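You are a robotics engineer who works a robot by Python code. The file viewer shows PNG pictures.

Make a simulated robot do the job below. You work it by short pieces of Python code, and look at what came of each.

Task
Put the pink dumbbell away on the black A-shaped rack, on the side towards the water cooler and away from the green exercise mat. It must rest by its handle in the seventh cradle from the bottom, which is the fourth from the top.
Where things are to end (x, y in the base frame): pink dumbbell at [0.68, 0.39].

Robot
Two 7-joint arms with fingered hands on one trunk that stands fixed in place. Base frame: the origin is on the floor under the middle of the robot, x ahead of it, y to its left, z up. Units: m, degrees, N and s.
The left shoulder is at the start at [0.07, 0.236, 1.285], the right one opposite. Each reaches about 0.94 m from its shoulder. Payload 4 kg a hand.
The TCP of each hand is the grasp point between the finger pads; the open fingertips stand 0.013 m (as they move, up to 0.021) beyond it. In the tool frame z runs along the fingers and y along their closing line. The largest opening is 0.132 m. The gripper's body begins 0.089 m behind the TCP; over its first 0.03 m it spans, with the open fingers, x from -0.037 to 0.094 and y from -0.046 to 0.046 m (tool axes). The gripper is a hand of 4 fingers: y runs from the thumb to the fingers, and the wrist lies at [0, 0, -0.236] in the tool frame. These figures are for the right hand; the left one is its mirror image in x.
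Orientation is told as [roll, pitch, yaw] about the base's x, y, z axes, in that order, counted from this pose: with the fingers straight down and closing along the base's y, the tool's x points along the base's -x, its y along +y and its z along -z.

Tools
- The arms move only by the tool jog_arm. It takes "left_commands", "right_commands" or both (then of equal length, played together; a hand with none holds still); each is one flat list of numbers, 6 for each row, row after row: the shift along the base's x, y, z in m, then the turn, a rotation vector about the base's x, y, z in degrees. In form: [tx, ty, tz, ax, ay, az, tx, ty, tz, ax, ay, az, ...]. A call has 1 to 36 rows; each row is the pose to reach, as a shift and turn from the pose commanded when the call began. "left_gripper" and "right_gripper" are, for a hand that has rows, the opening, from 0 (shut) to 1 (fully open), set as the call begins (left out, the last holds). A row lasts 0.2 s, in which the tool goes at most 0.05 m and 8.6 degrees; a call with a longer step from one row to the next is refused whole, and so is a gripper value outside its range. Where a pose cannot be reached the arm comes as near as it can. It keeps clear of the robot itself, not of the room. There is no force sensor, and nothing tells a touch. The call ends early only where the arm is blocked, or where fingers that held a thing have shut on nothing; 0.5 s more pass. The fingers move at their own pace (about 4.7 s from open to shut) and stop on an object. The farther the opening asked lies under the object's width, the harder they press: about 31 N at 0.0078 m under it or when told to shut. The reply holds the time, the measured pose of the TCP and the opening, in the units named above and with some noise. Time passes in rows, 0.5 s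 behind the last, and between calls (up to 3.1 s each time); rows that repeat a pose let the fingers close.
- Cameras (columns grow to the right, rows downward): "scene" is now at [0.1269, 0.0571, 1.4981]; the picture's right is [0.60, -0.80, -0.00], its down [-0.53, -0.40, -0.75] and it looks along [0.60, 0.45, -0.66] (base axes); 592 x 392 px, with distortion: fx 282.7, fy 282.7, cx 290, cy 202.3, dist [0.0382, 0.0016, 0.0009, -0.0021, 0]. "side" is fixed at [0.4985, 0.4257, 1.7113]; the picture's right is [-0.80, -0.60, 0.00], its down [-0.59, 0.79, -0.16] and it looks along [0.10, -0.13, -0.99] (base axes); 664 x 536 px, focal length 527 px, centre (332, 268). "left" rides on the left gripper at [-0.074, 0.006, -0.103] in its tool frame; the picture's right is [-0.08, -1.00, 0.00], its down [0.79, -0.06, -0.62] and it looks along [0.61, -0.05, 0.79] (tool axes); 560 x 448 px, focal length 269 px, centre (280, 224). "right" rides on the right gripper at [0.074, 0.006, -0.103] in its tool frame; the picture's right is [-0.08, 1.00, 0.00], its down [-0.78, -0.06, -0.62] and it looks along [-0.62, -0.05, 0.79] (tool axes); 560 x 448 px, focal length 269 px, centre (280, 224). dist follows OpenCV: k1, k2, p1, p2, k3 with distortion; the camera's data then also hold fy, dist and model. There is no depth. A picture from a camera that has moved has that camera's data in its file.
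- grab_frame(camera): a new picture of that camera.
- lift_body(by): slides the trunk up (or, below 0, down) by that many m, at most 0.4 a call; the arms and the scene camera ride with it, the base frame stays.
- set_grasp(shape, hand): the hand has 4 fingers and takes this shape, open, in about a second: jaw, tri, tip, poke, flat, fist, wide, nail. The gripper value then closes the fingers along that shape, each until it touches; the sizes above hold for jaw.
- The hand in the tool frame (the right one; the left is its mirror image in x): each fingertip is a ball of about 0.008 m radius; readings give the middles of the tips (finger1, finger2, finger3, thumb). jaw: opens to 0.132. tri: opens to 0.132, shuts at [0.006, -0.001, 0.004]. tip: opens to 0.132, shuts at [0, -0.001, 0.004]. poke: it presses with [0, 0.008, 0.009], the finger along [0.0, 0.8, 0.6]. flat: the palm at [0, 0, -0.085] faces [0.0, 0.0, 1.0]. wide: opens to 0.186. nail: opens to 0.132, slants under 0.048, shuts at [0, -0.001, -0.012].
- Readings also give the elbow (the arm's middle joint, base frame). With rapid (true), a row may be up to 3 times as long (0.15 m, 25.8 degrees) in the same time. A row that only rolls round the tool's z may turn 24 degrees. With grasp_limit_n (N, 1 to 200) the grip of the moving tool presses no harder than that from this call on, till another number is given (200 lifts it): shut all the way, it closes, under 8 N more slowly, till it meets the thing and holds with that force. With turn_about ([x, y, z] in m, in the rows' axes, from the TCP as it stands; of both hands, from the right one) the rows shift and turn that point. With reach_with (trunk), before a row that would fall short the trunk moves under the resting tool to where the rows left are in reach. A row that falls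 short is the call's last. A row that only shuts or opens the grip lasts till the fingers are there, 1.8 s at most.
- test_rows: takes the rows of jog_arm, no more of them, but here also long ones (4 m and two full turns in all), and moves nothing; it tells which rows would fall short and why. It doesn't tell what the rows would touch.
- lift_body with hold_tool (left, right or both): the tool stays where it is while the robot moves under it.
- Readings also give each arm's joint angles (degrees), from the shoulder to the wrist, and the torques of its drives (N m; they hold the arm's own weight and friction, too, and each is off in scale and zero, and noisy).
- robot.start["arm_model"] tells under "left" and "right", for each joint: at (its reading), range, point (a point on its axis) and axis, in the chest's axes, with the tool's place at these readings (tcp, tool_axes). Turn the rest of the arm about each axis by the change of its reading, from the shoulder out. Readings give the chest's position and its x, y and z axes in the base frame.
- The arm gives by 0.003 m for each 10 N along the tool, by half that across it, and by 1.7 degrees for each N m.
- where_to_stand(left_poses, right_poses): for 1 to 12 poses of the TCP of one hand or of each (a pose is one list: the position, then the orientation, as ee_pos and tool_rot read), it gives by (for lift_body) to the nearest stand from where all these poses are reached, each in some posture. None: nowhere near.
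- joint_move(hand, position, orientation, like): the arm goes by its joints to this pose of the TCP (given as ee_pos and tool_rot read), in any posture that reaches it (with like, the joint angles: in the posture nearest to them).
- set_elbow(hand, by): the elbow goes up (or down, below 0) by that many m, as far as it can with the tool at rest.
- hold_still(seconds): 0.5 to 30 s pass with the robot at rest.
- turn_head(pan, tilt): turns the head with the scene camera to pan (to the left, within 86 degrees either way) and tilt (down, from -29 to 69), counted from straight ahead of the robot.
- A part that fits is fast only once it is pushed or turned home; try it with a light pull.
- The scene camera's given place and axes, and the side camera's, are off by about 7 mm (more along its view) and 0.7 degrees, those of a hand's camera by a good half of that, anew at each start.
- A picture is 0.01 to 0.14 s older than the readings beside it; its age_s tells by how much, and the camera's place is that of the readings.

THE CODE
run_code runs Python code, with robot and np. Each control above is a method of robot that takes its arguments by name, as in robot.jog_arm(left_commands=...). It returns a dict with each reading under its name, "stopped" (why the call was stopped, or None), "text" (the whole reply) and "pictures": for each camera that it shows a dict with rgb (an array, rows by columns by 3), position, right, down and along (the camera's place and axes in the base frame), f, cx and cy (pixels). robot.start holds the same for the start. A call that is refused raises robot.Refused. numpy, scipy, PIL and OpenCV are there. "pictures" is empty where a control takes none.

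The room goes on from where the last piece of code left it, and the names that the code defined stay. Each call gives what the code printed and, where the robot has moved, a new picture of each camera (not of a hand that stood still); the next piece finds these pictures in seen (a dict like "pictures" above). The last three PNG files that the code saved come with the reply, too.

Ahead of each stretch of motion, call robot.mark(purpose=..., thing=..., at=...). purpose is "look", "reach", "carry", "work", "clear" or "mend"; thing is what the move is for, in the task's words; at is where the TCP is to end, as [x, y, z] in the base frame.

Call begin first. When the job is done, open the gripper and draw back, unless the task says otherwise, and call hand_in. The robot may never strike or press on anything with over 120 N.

Request:
begin()

```text
The code runs in /workdir/runs/start0.
clock: 0.0
left_ee_pos: [0.3547, 0.4332, 1.0108]
left_tool_rot: [0.0, 0.1, 0.0]
left_gripper_width: 0.1316
left_shape: jaw
left_fingertips: [[-0.0229, 0.0737, 0.0055], [0.0009, 0.0739, 0.0049], [0.0232, 0.0743, 0.0048], [0.0006, -0.0757, 0.0041]]
left_joint angles: [-6.5, 125.2, -10.2, 130.7, -53.9, 15.4, -135.3]
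left_joint torques: [8.33, 15.64, 6.99, -4.47, -0.23, -0.1, -0.06]
left_elbow: [0.1185, 0.5211, 1.4749]
right_ee_pos: [0.6155, 0.0034, 1.0312]
right_tool_rot: [-0.1, 0.1, -0.1]
right_gripper_width: 0.132
right_shape: jaw
right_fingertips: [[0.0228, 0.0737, 0.0049], [0.0001, 0.0742, 0.005], [-0.0234, 0.073, 0.0051], [-0.0004, -0.0747, 0.0036]]
right_joint angles: [104.2, -0.8, -105.9, 58.6, -83.7, 20.4, 58.6]
right_joint torques: [20.29, 0.52, 5.71, -2.28, -0.7, -0.21, -0.07]
right_elbow: [0.4072, -0.2013, 1.3594]
trunk travel left (down, up): [-0.764, 0.176]
chest position: [0.004, 0.0026, 1.2841]
chest axes: [[1.0, 0.0002, -0.0033], [-0.0002, 1.0, -0.0018], [0.0033, 0.0018, 1.0]]
head pan, tilt: [37.0, 41.4]
at 0 s; pictures: scene, right, left, side
```

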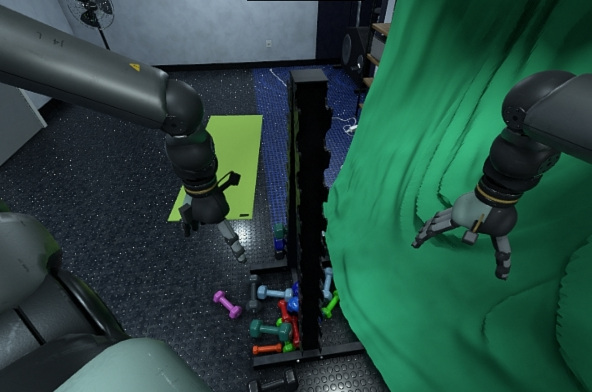

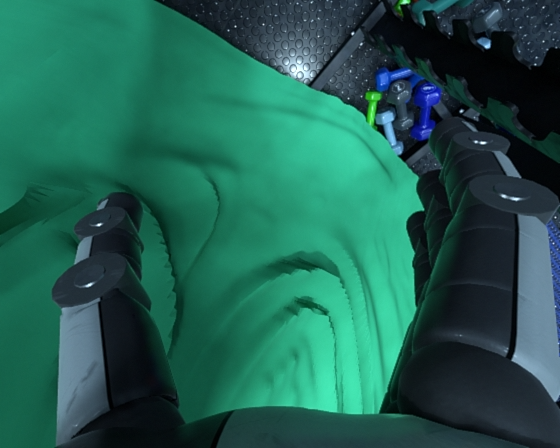

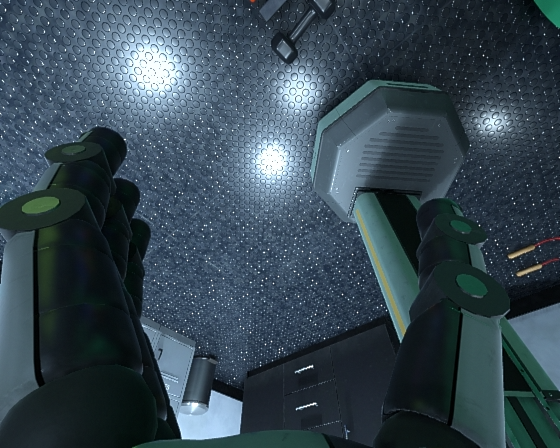

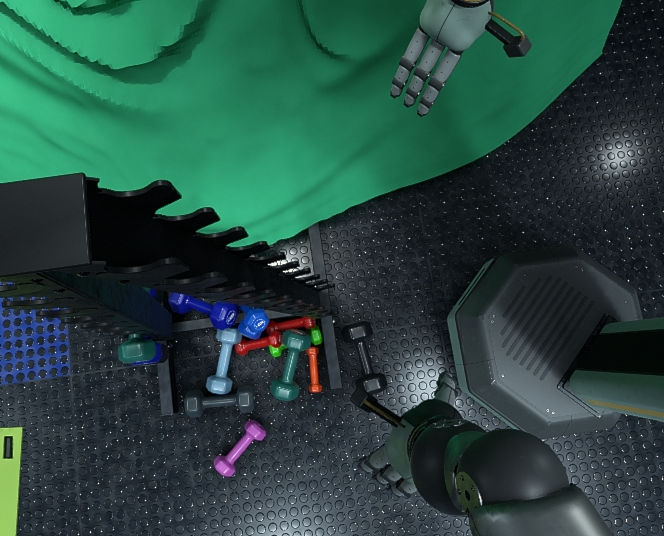

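```python
from PIL import Image
import cv2, os
S=robot.start
print(S.keys())
P=S['pictures']
for k,v in P.items():
    print(k,{a:(b if a!='rgb' else b.shape) for a,b in v.items()})
print(S['arm_model'])
def save(pic,name,box=None,s=3,gamma=1.0):
    im=pic['rgb']
    if box: im=im[box[1]:box[3],box[0]:box[2]]
    im=(255*(im/255.)**gamma).astype(np.uint8)
    Image.fromarray(im).resize((int(im.shape[1]*s),int(im.shape[0]*s)),Image.BICUBIC).save(name)
save(P['side'],'side.png',(0,150,400,500),3.5,0.55)
save(P['scene'],'scene.png',(180,50,400,392),4,0.55)
```

```text
dict_keys(['stopped', 'text', 'clock', 'left_ee_pos', 'left_tool_rot', 'left_gripper_width', 'left_shape', 'left_fingertips', 'left_joint angles', 'left_joint torques', 'left_elbow', 'right_ee_pos', 'right_tool_rot', 'right_gripper_width', 'right_shape', 'right_fingertips', 'right_joint angles', 'right_joint torques', 'right_elbow', 'trunk travel left (down, up)', 'chest position', 'chest axes', 'head pan, tilt', 'pictures', 'arm_model'])
scene {'position': array([0.1269, 0.0571, 1.4981]), 'right': array([ 6.024e-01, -7.982e-01, -5.000e-04]), 'down': array([-0.5307, -0.4001, -0.7472]), 'along': array([ 0.5962,  0.4504, -0.6646]), 'f': 282.7, 'cx': 290.0, 'cy': 202.3, 'fy': 282.7, 'dist': array([ 0.0382,  0.0016,  0.0009, -0.0021,  0.    ]), 'model': 'radial', 'age_s': 0.033, 'rgb': (392, 592, 3)}
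right {'position': array([0.542 , 0.0096, 1.1347]), 'right': array([ 0.0763,  0.9971, -0.0038]), 'down': array([ 0.7862, -0.0579,  0.6153]), 'along': array([ 0.6133, -0.0498, -0.7884]), 'f': 268.6, 'cx': 280.0, 'cy': 224.0, 'age_s': 0.037, 'rgb': (448, 560, 3)}
left {'position': array([0.4296, 0.4386, 1.1149]), 'right': array([ 7.850e-02, -9.969e-01,  5.000e-04]), 'down': array([-0.7846, -0.0615,  0.617 ]), 'along': array([-0.6151, -0.0489, -0.787 ]), 'f': 268.6, 'cx': 280.0, 'cy': 224.0, 'age_s': 0.043, 'rgb': (448, 560, 3)}
side {'position': array([0.4985, 0.4257, 1.7113]), 'right': array([-0.802 , -0.5973,  0.    ]), 'down': array([-0.5895,  0.7916, -0.1608]), 'along': array([ 0.096, -0.129, -0.987]), 'f': 527.3, 'cx': 332.0, 'cy': 268.0, 'age_s': 0.052, 'rgb': (536, 664, 3)}
{'left': {'at': [-6.54, 125.18, -10.19, 130.73, -53.87, 15.36, -135.35], 'range': [[-66.0, 170.0], [-23.0, 147.0], [-147.0, 147.0], [2.0, 144.0], [-84.0, 84.0], [-115.0, 115.0], [-172.0, 172.0]], 'point': [[0.0657, 0.1599, 0.0008], [0.0657, 0.2332, 0.0009], [0.0724, 0.3182, 0.0608], [0.1181, 0.5199, 0.1924], [0.3319, 0.414, 0.0424], [0.347, 0.429, -0.0332], [0.3473, 0.4291, -0.0882]], 'axis': [[0.0, -1.0, -0.0018], [0.9939, 0.0002, -0.1106], [-0.0637, -0.8163, -0.5741], [-0.2649, 0.5685, -0.7789], [-0.6761, -0.6854, -0.2704], [-0.7115, 0.7027, -0.0021], [-0.0055, -0.0025, 1.0]], 'slides': [False, False, False, False, False, False, False], 'tcp': [0.3483, 0.4296, -0.2695], 'tool_axes': [[-1.0, -0.0002, -0.0055], [-0.0002, 1.0, 0.0025], [0.0055, 0.0025, -1.0]]}, 'right': {'at': [104.17, -0.8, -105.91, 58.58, -83.67, 20.35, 58.56], 'range': [[-66.0, 170.0], [-23.0, 147.0], [-147.0, 147.0], [2.0, 144.0], [-84.0, 84.0], [-115.0, 115.0], [-172.0, 172.0]], 'point': [[0.0657, -0.1646, 0.0002], [0.0657, -0.2379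, 0.0001], [0.1667, -0.2364, 0.0259], [0.4039, -0.203, 0.0778], [0.5836, 0.0137, 0.0612], [0.6073, -0.0004, -0.0123], [0.6075, -0.0003, -0.0673]], 'axis': [[0.0, -1.0, -0.0018], [0.248, 0.0018, -0.9688], [0.9687, 0.0135, 0.248], [-0.2422, 0.2724, 0.9312], [0.798, -0.4899, 0.3509], [0.5218, 0.8531, 0.0045], [0.0052, 0.0021, -1.0]], 'slides': [False, False, False, False, False, False, False], 'tcp': [0.6085, 0.0001, -0.2487], 'tool_axes': [[-1.0, 0.0001, -0.0052], [0.0001, 1.0, 0.0021], [0.0052, 0.0021, -1.0]]}}
at 0 s; pictures: side.png, scene.png
```

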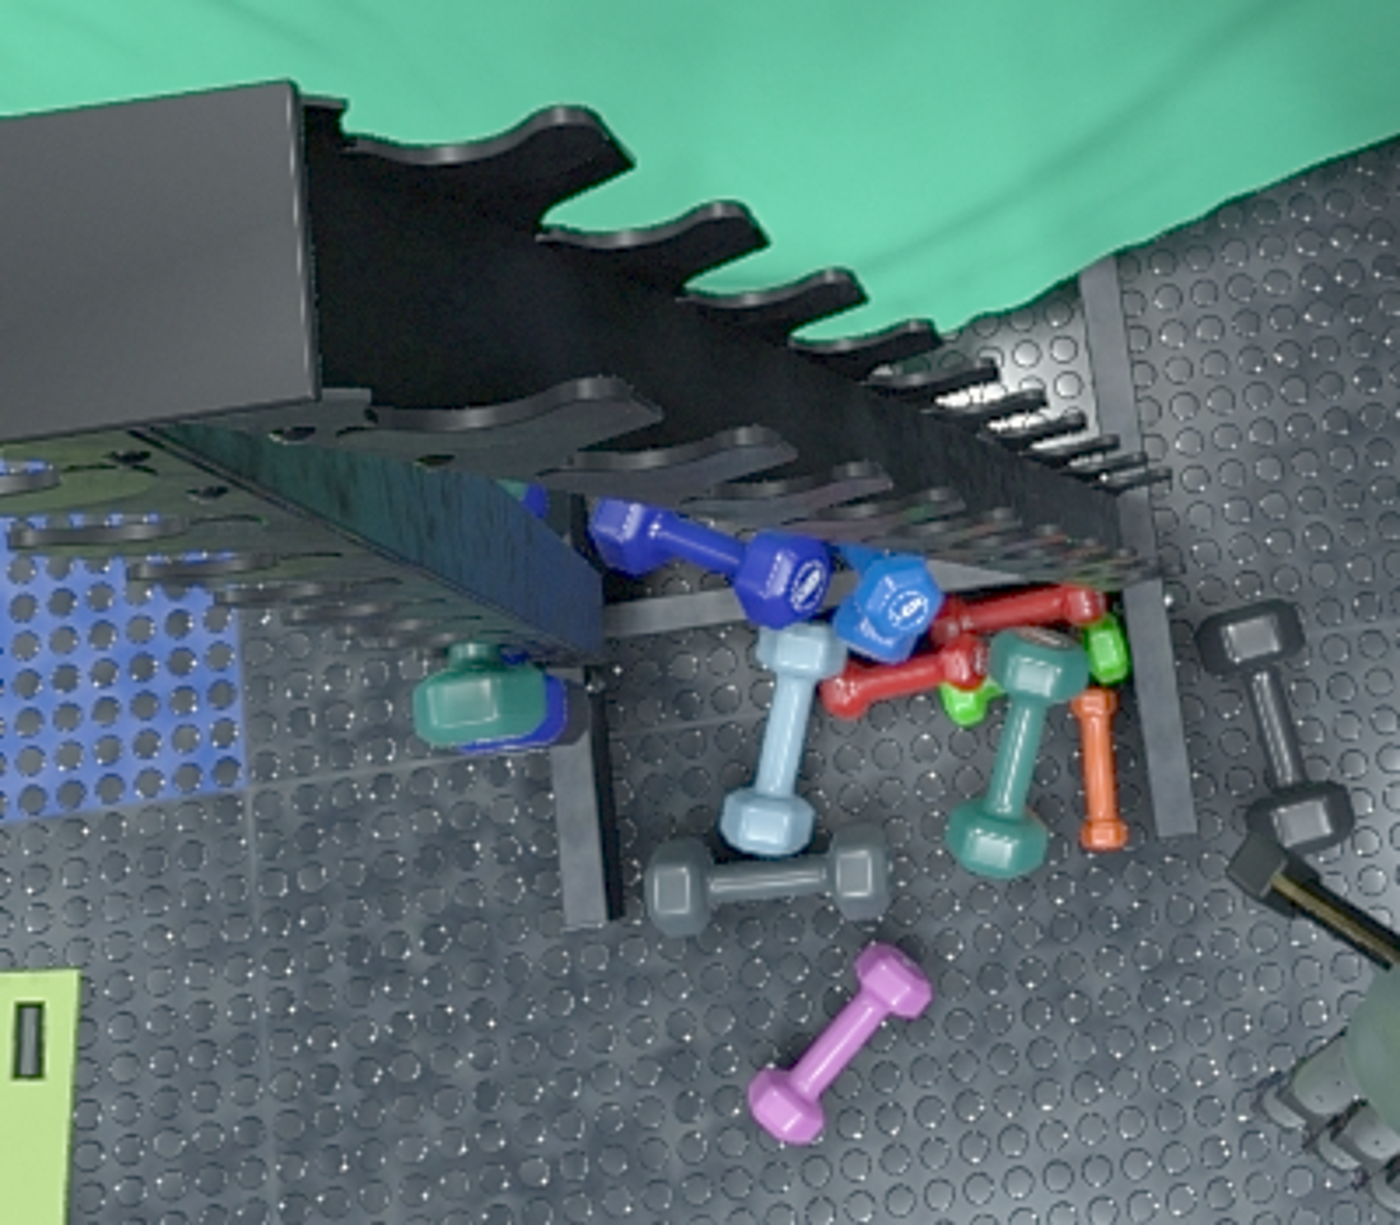

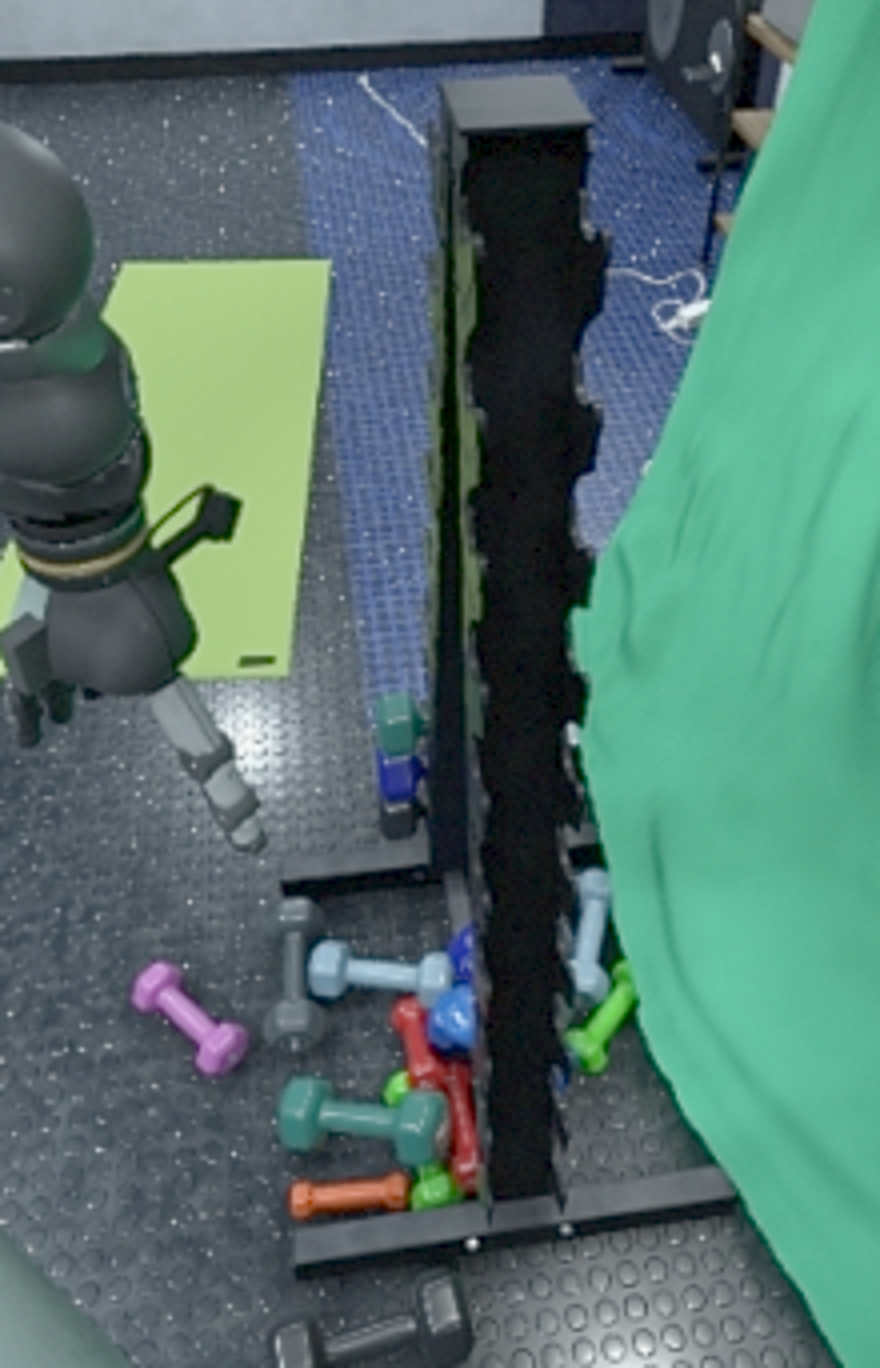

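```python
from scipy.spatial.transform import Rotation as Rot
def avg(cam,n=8):
    ps=[robot.grab_frame(camera=cam)['pictures'][cam] for i in range(n)]
    p=dict(ps[0]); p['rgb']=np.mean([q['rgb'].astype(float) for q in ps],0)
    for k in ['position','right','down','along']: p[k]=np.mean([q[k] for q in ps],0)
    return p
def KD(p):
    K=np.array([[p['f'],0,p['cx']],[0,p.get('fy',p['f']),p['cy']],[0,0,1.]])
    return K,np.array(p.get('dist',np.zeros(5)),float)
def RM(p): return np.array([p['right'],p['down'],p['along']])
def ray(p,uv):
    K,D=KD(p)
    x=cv2.undistortPoints(np.array([[uv]],float),K,D)[0,0]
    d=RM(p).T@np.array([x[0],x[1],1]); return d/np.linalg.norm(d)
def proj(p,X):
    K,D=KD(p); X=np.atleast_2d(np.array(X,float))
    c=(X-p['position'])@RM(p).T
    return cv2.projectPoints(c,np.zeros(3),np.zeros(3),K,D)[0][:,0]
def onz(p,uv,z):
    d=ray(p,uv); return p['position']+d*(z-p['position'][2])/d[2]
def tri(*obs):
    A=np.zeros((3,3));b=np.zeros(3)
    for p,uv in obs:
        d=ray(p,uv);M=np.eye(3)-np.outer(d,d);A+=M;b+=M@p['position']
    X=np.linalg.solve(A,b)
    return X,[np.round(proj(p,X)[0]-uv,1) for p,uv in obs]
from PIL import ImageDraw
def view(pic,name,box=None,s=4,gamma=1.0,step=10,pts=None,lines=None,gain=1):
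    im=np.array(pic['rgb'],float)
    if box is None: box=(0,0,im.shape[1],im.shape[0])
    im=im[box[1]:box[3],box[0]:box[2]]
    im=(255*np.clip(gain*im/255.,0,1)**gamma).astype(np.uint8)
    I=Image.fromarray(im).resize((int(im.shape[1]*s),int(im.shape[0]*s)),Image.BICUBIC)
    d=ImageDraw.Draw(I)
    f=lambda u,v:((u-box[0]+.5)*s,(v-box[1]+.5)*s)
    for u in range((box[0]//step+1)*step,box[2],step):
        x=f(u,0)[0]; d.line([(x,0),(x,8)],fill='yellow'); d.text((x-8,9),str(u),fill='yellow')
    for v in range((box[1]//step+1)*step,box[3],step):
        y=f(0,v)[1]; d.line([(0,y),(8,y)],fill='yellow'); d.text((10,y-5),str(v),fill='yellow')
    if pts is not None:
        for u,v in pts:
            x,y=f(u,v); d.ellipse([x-2,y-2,x+2,y+2],outline='red')
    if lines is not None:
        for L in lines: d.line([f(*q) for q in L],fill='red')
    I.save(name)
np.set_printoptions(precision=4,suppress=True,linewidth=150)
A0={c:avg(c,10) for c in ['scene','side','right','left']}
view(A0['side'],'a.png',(70,165,250,320),8,0.5)
view(A0['side'],'b.png',(200,220,345,330),10,0.5)
view(A0['right'],'c.png',(340,0,560,180),6,0.5)
```

```text
at 0 s; pictures: a.png, b.png, c.png
```

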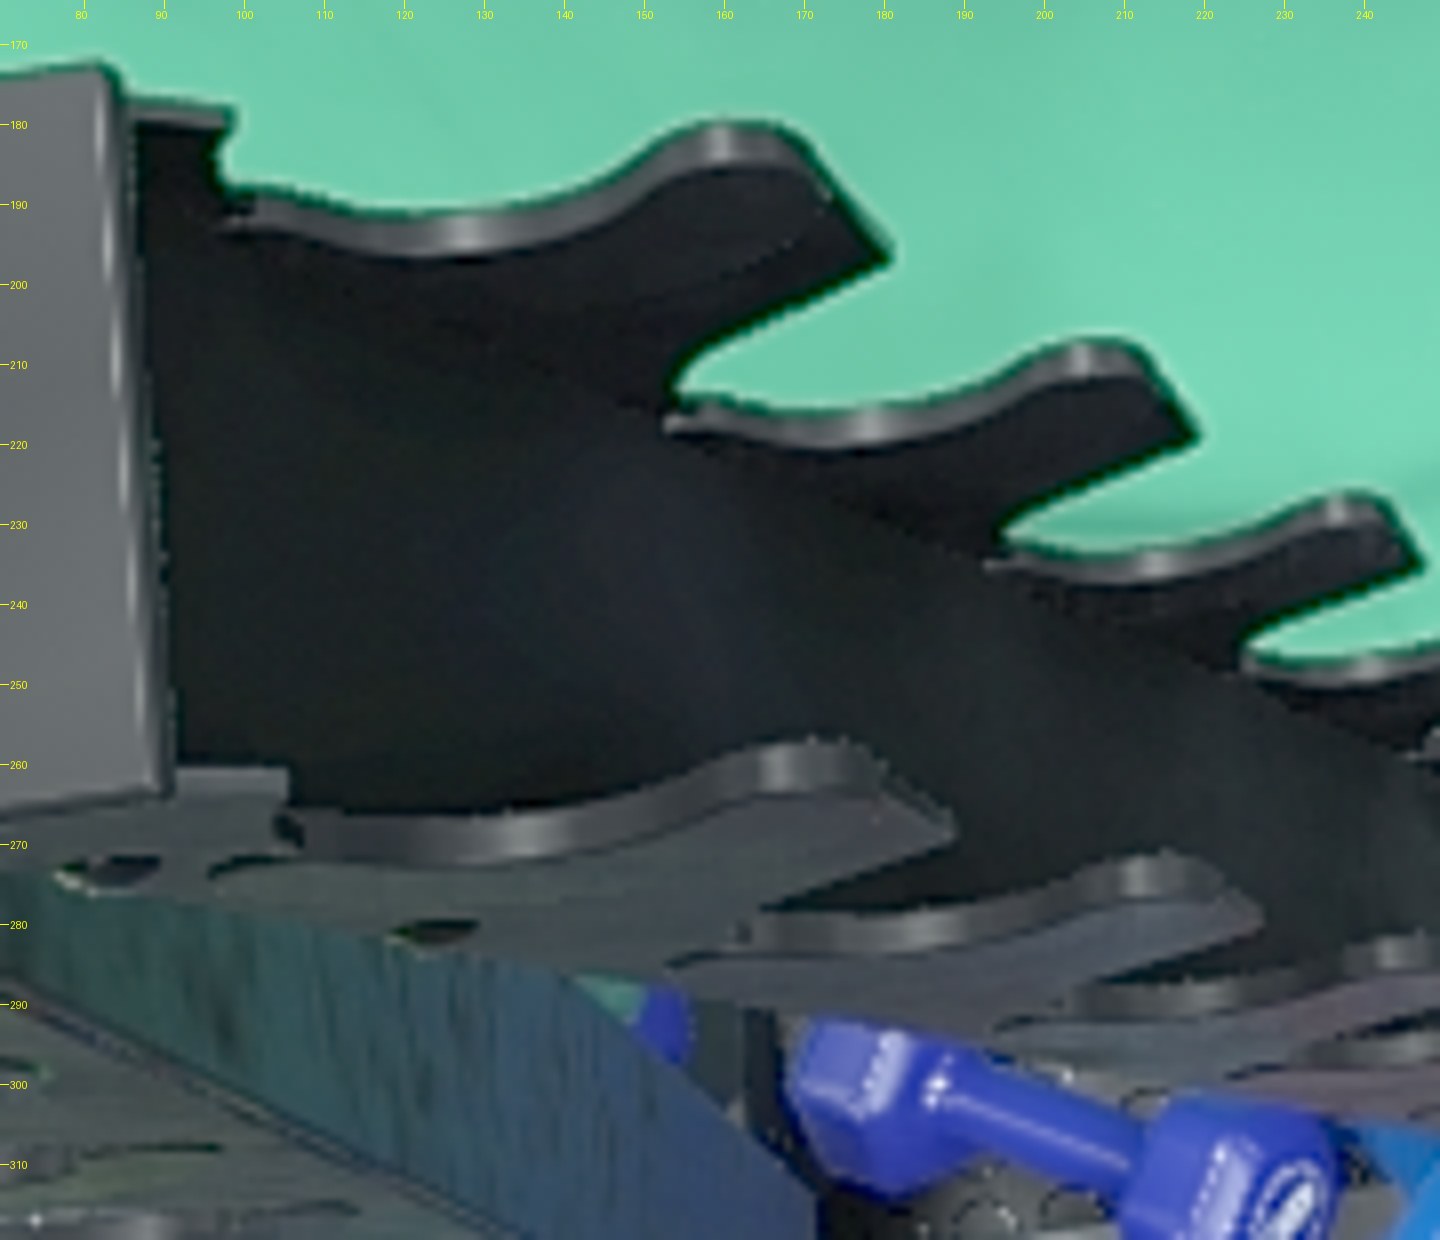

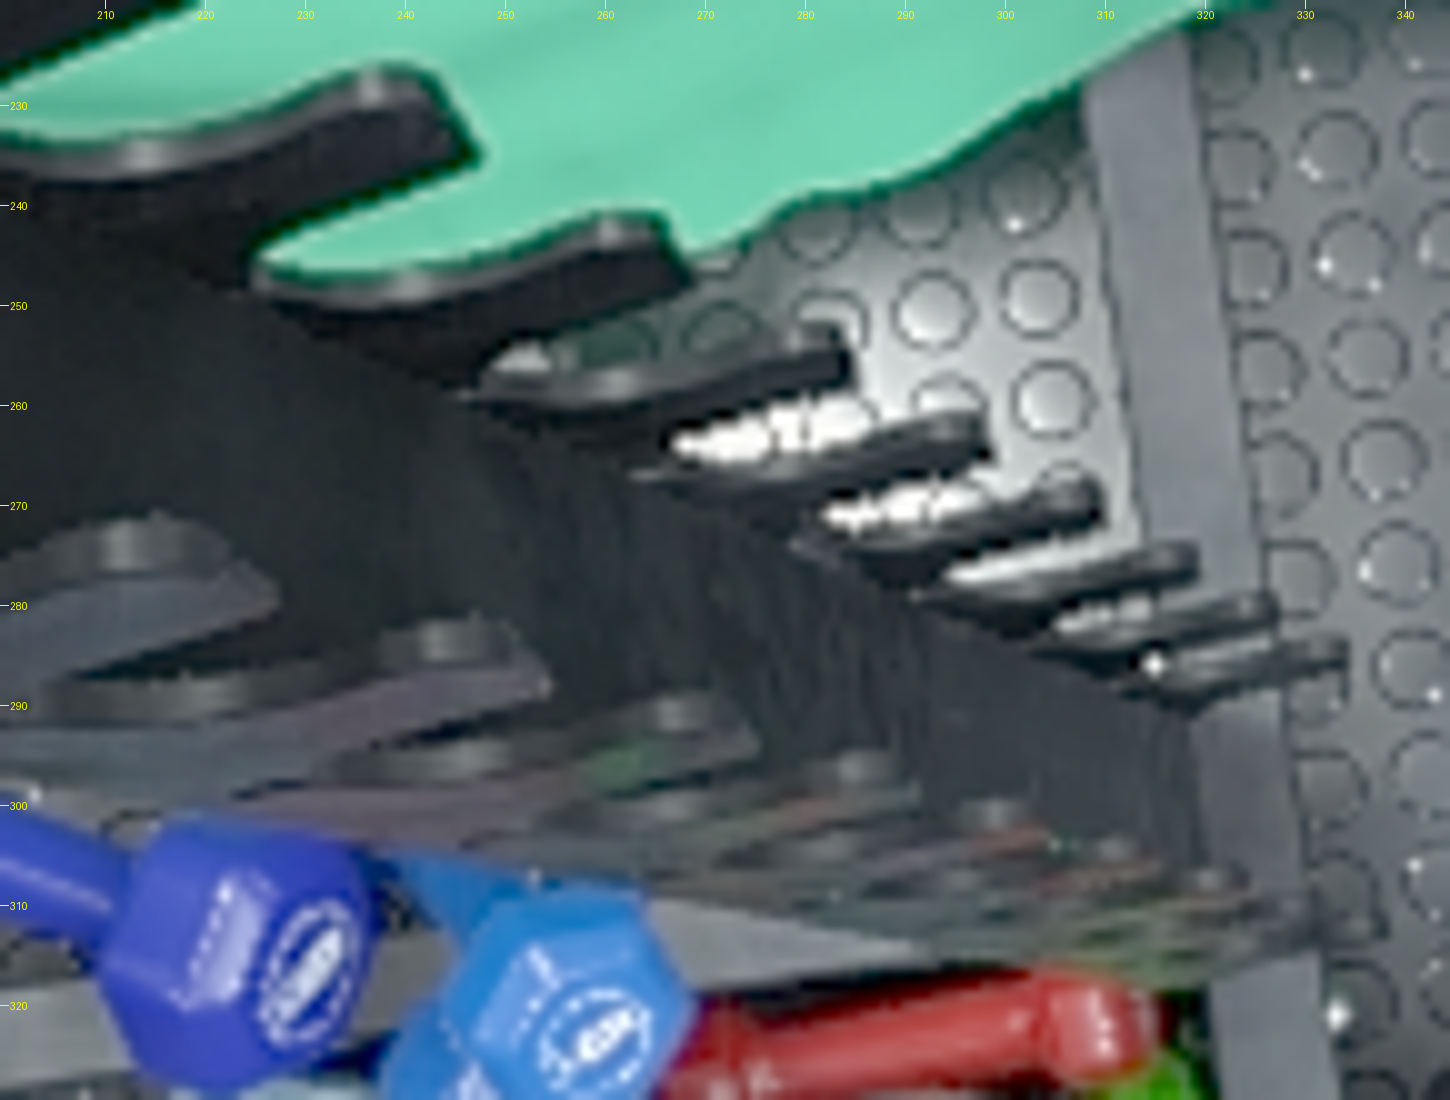

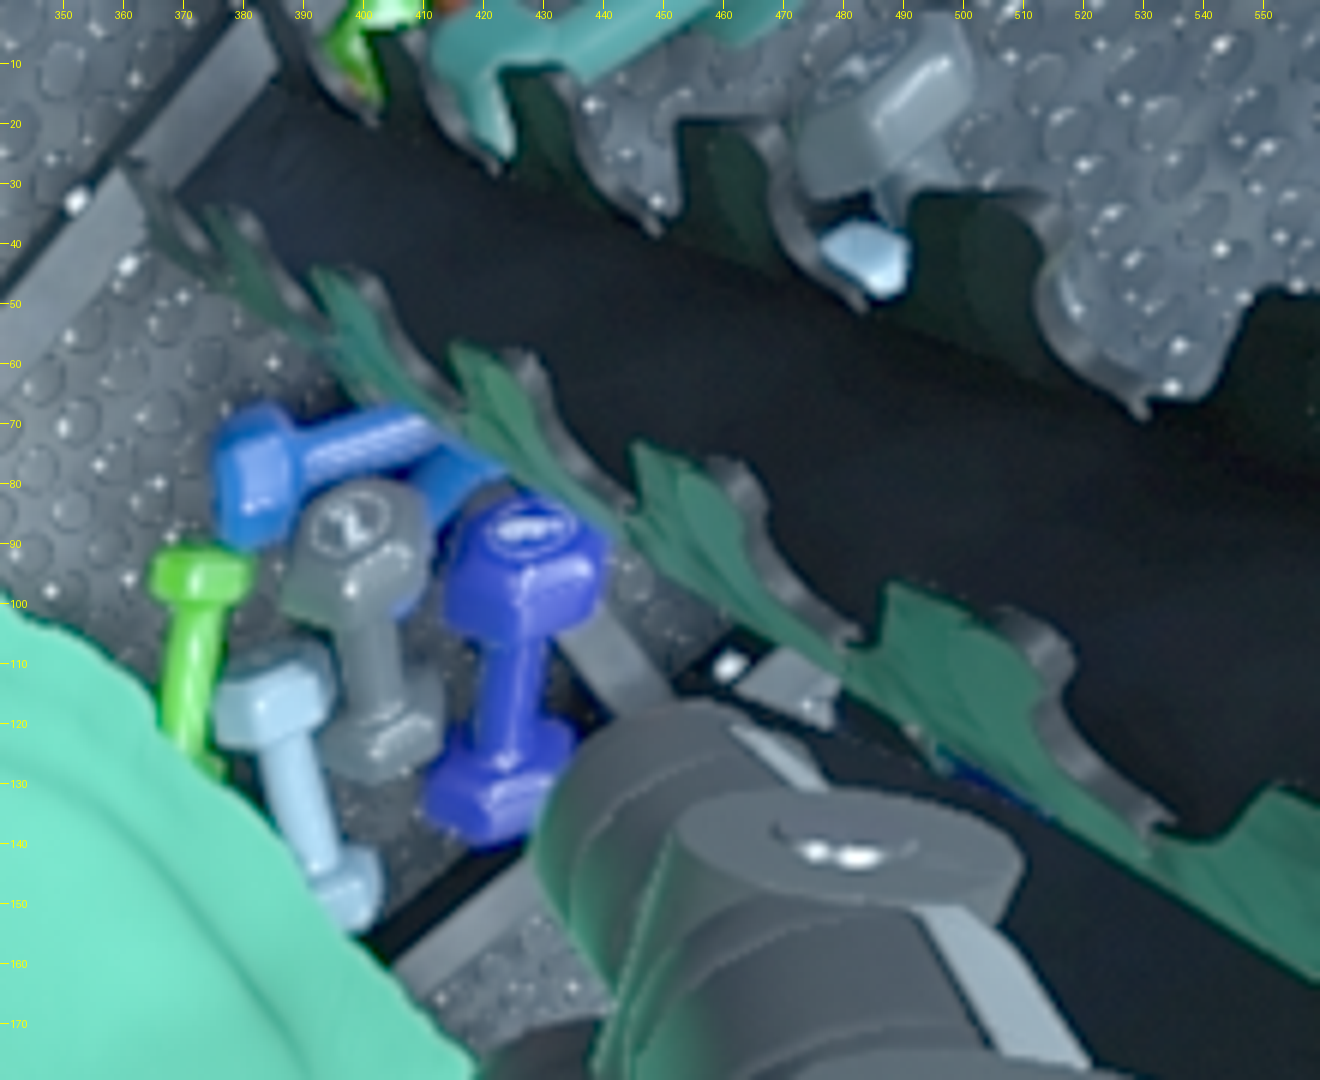

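```python
view(A0['scene'],'a.png',(270,60,360,220),8,0.5)
view(A0['scene'],'b.png',(200,250,380,392),8,0.6)
view(A0['side'],'c.png',(195,405,285,490),14,0.8,step=5)
```

```text
at 0 s; pictures: a.png, b.png, c.png
```

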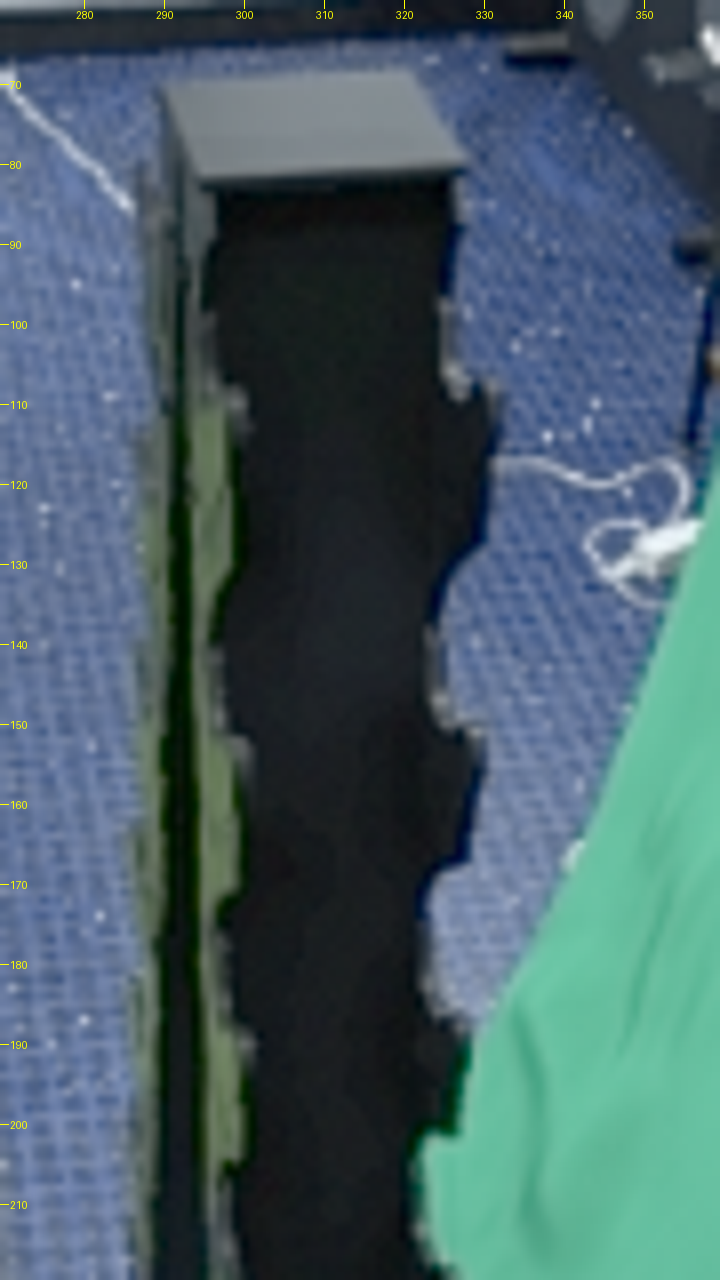

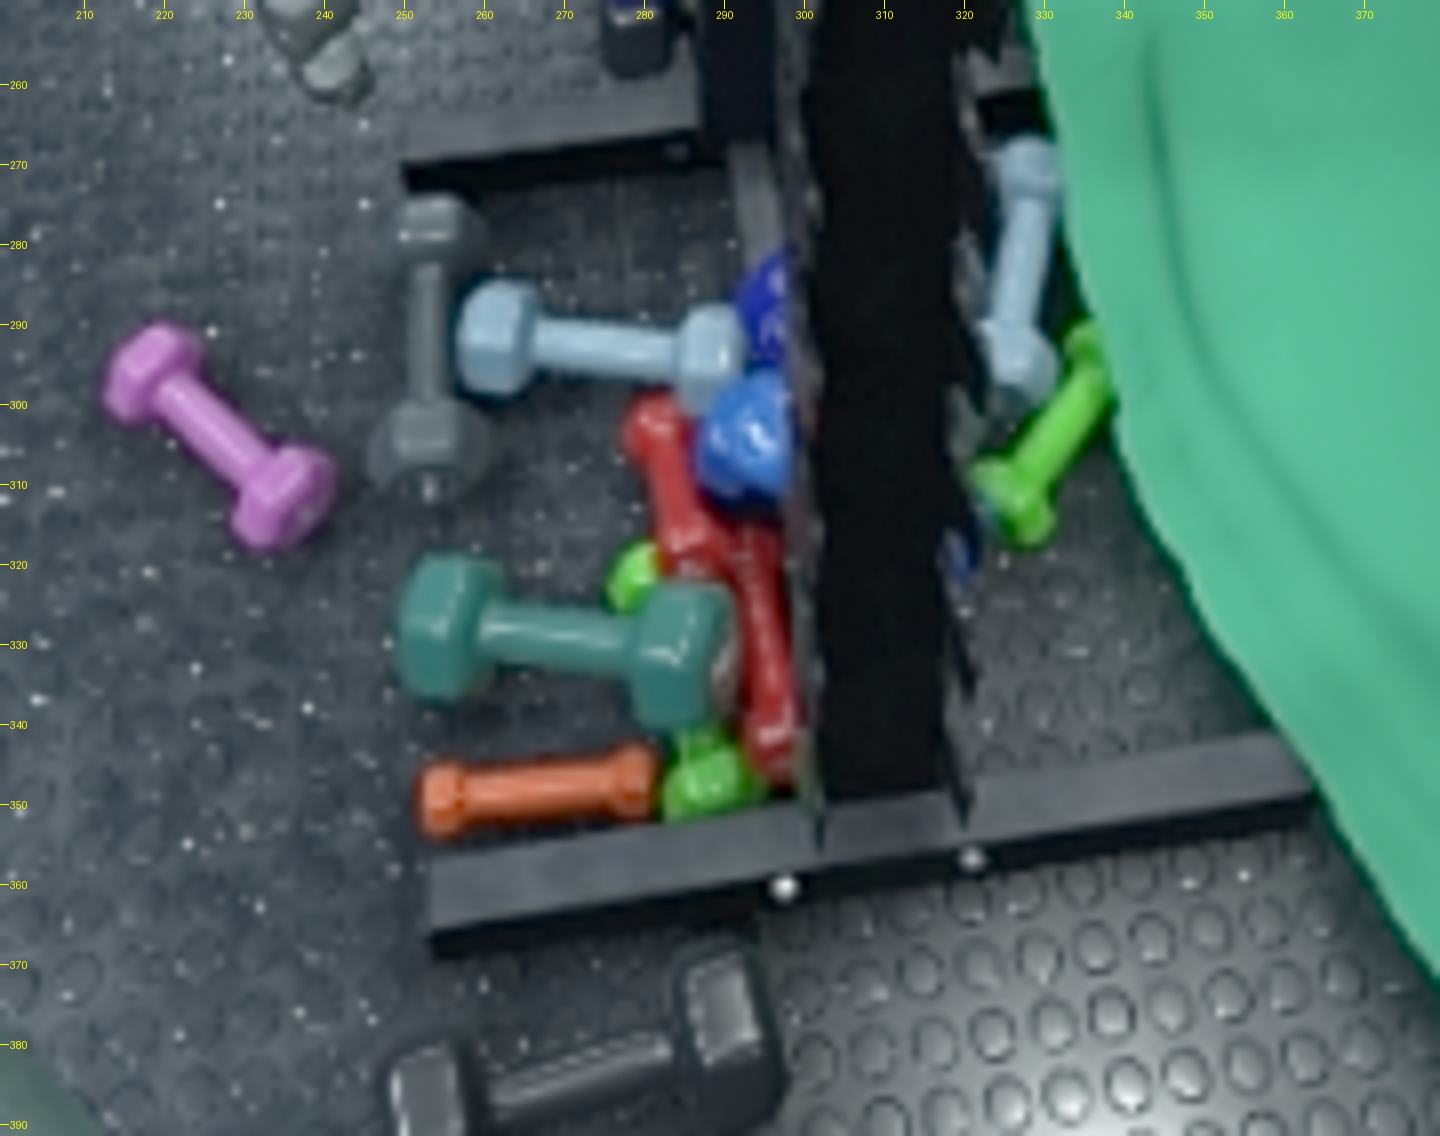

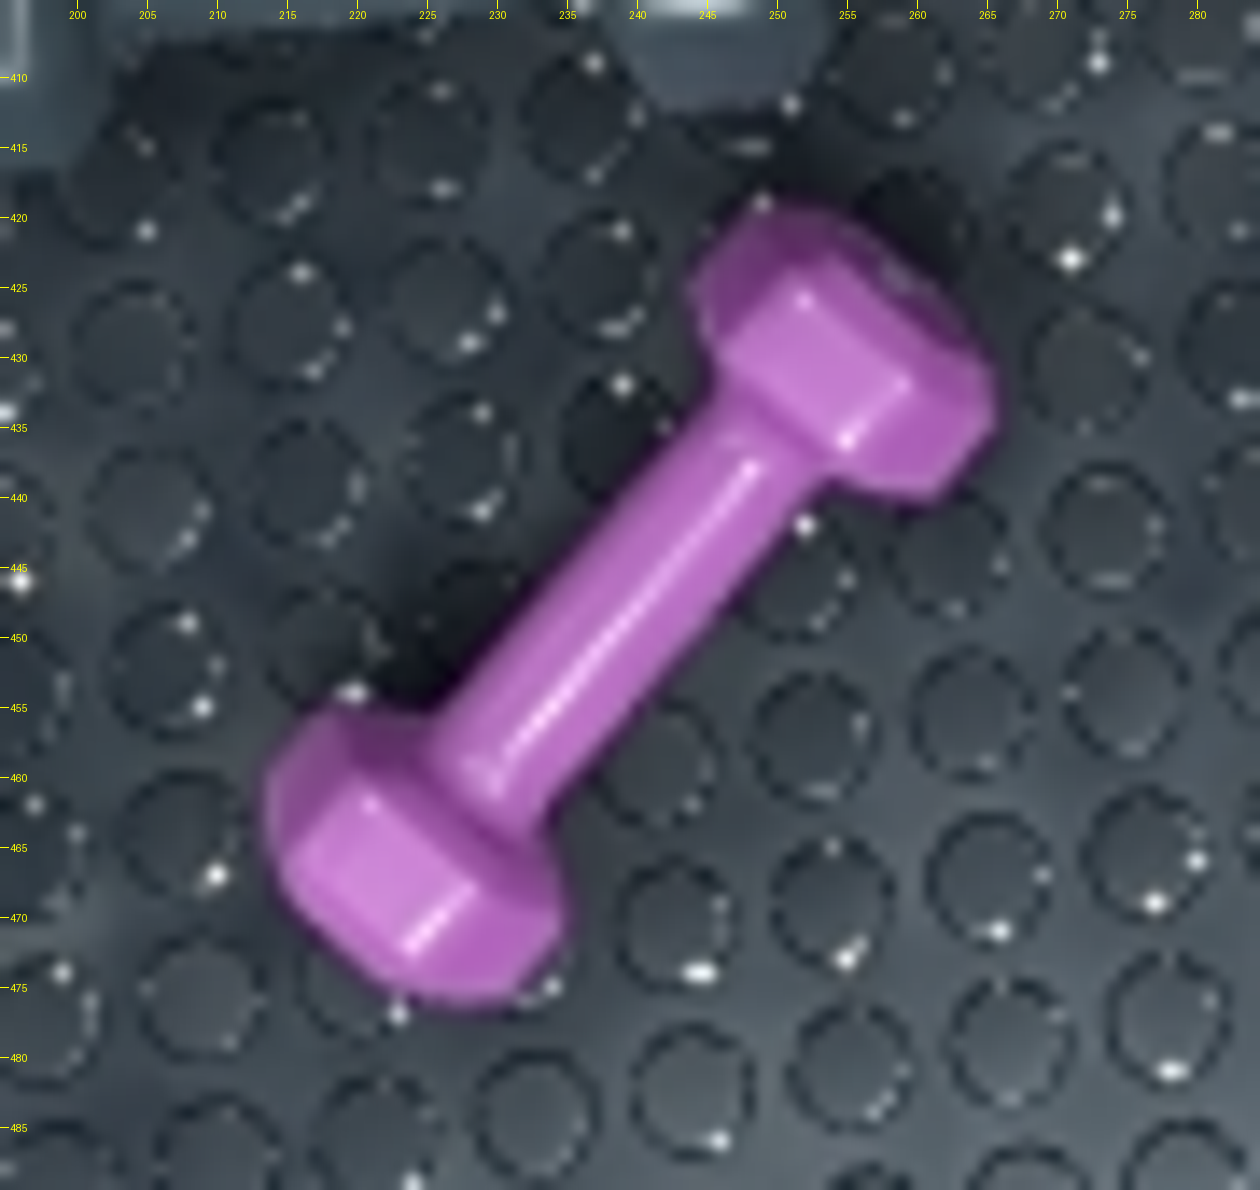

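```python
sc,sd,rh,lh=[A0[k] for k in ['scene','side','right','left']]
for n,a,b in [('head near',(235,311.5),(254.7,429.7)),('head far',(218.7,296),(224,465.6)),
  ('topR',(327.7,80.5),(83.5,172.5)),('topL',(294.5,82),(90,263.5)),
  ('tipR1',(330.7,109),(161,182.5)),('tipL1',(299,109.5),(168.5,260.5)),
  ('tipR2',(329,151),(205.7,209)),('tipL2',(299.5,153),(213,274)),
  ('tipR3',(327.5,187.5),(237,228.3)),('tipL3',(300,190),(244.5,283.5)),
  ]:
    print(n,tri((sc,a),(sd,b)))
for z in [0.03]:
    for uv in [(254.7,429.7),(224,465.6),(213.5,460),(233,473.5),(235.5,443.5),(243,450),(229,460),(250,435.5),(259,424.5),(219.5,471)]:
        print(uv,onz(sd,uv,z))
    print(onz(sc,(235,311.5),z),onz(sc,(218.7,296),z))
```

```text
head near (array([0.552 , 0.7503, 0.038 ]), [array([-0.1,  0. ]), array([-0. , -0.2])])
head far (array([0.5616, 0.8884, 0.0391]), [array([-0.1,  0. ]), array([ 0. , -0.1])])
topR (array([0.7791, 0.4298, 1.2491]), [array([-0.2,  0.1]), array([ 0. , -0.5])])
topL (array([0.7187, 0.4901, 1.2496]), [array([-0.2,  0. ]), array([-0. , -0.6])])
tipR1 (array([0.7398, 0.3915, 1.1984]), [array([-0.1,  0. ]), array([ 0. , -0.3])])
tipL1 (array([0.6814, 0.4484, 1.2026]), [array([-0.3,  0. ]), array([-0. , -0.7])])
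tipR2 (array([0.7266, 0.3772, 1.0883]), [array([-0.3,  0.1]), array([ 0. , -0.6])])
tipL2 (array([0.6688, 0.4347, 1.0893]), [array([-0.2,  0. ]), array([ 0. , -0.4])])
tipR3 (array([0.7145, 0.3635, 0.9749]), [array([-0.4,  0.1]), array([-0. , -0.9])])
tipL3 (array([0.6558, 0.4205, 0.9759]), [array([-0.1,  0. ]), array([ 0. , -0.3])])
(254.7, 429.7) [0.5517 0.7523 0.03  ]
(224, 465.6) [0.5617 0.8912 0.03  ]
(213.5, 460) [0.5975 0.8976 0.03  ]
(233, 473.5) [0.5255 0.8928 0.03  ]
(235.5, 443.5) [0.5737 0.8196 0.03  ]
(243, 450) [0.5435 0.8209 0.03  ]
(229, 460) [0.5596 0.8694 0.03  ]
(250, 435.5) [0.5527 0.7745 0.03  ]
(259, 424.5) [0.5506 0.7322 0.03  ]
(219.5, 471) [0.5629 0.9117 0.03  ]
[0.5548 0.7535 0.03  ] [0.5646 0.8933 0.03  ]
at 0 s; pictures: none, as the robot has not moved
```

```python
def enh(p,box):
    q=dict(p); g=p['rgb'][...,1]
    h=g/(cv2.GaussianBlur(g,(0,0),12)+1)
    q['rgb']=np.repeat(np.clip((h-1)*500+128,0,255)[...,None],3,2); return q
zs=np.arange(0,1.01,0.1)
col=[[0.6155,0.0034,z] for z in zs]
view(sc,'a.png',(300,0,592,392),3.5,0.8,step=20,pts=proj(sc,col))
view(sd,'b.png',(0,0,664,300),2.2,0.8,step=20,pts=proj(sd,col))
view(rh,'c.png',None,2.2,0.8,step=20,pts=proj(rh,col))
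for uv in [(320,222),(400,190),(480,160),(550,100),(600,55),(615,10),(270,243)]: print(uv,onz(sd,uv,0))
for uv in [(160,2),(240,45),(310,88),(360,110),(400,160),(418,175)]: print(uv,onz(rh,uv,0))
for uv in [(392,392),(362,345),(340,305),(328,250),(322,205)]: print(uv,onz(sc,uv,0))
```

```text
(320, 222) [0.7899 0.1013 0.    ]
(400, 190) [ 0.6402 -0.1484  0.    ]
(480, 160) [ 0.4835 -0.3972  0.    ]
(550, 100) [ 0.4112 -0.723   0.    ]
(600, 55) [ 0.3621 -0.9706  0.    ]
(615, 10) [ 0.4118 -1.151  -0.    ]
(270, 243) [0.8799 0.2574 0.    ]
(160, 2) [ 0.4802 -0.3824  0.    ]
(240, 45) [ 0.6159 -0.1417  0.    ]
(310, 88) [0.7727 0.1033 0.    ]
(360, 110) [0.8685 0.3031 0.    ]
(400, 160) [1.0993 0.5056 0.    ]
(418, 175) [1.182  0.6043 0.    ]
(392, 392) [ 0.7251 -0.0662  0.    ]
(362, 345) [0.8254 0.1286 0.    ]
(340, 305) [0.9458 0.3223 0.    ]
(328, 250) [1.2407 0.5798 0.    ]
(322, 205) [1.5972 0.8515 0.    ]
at 0 s; pictures: a.png, b.png, c.png
```

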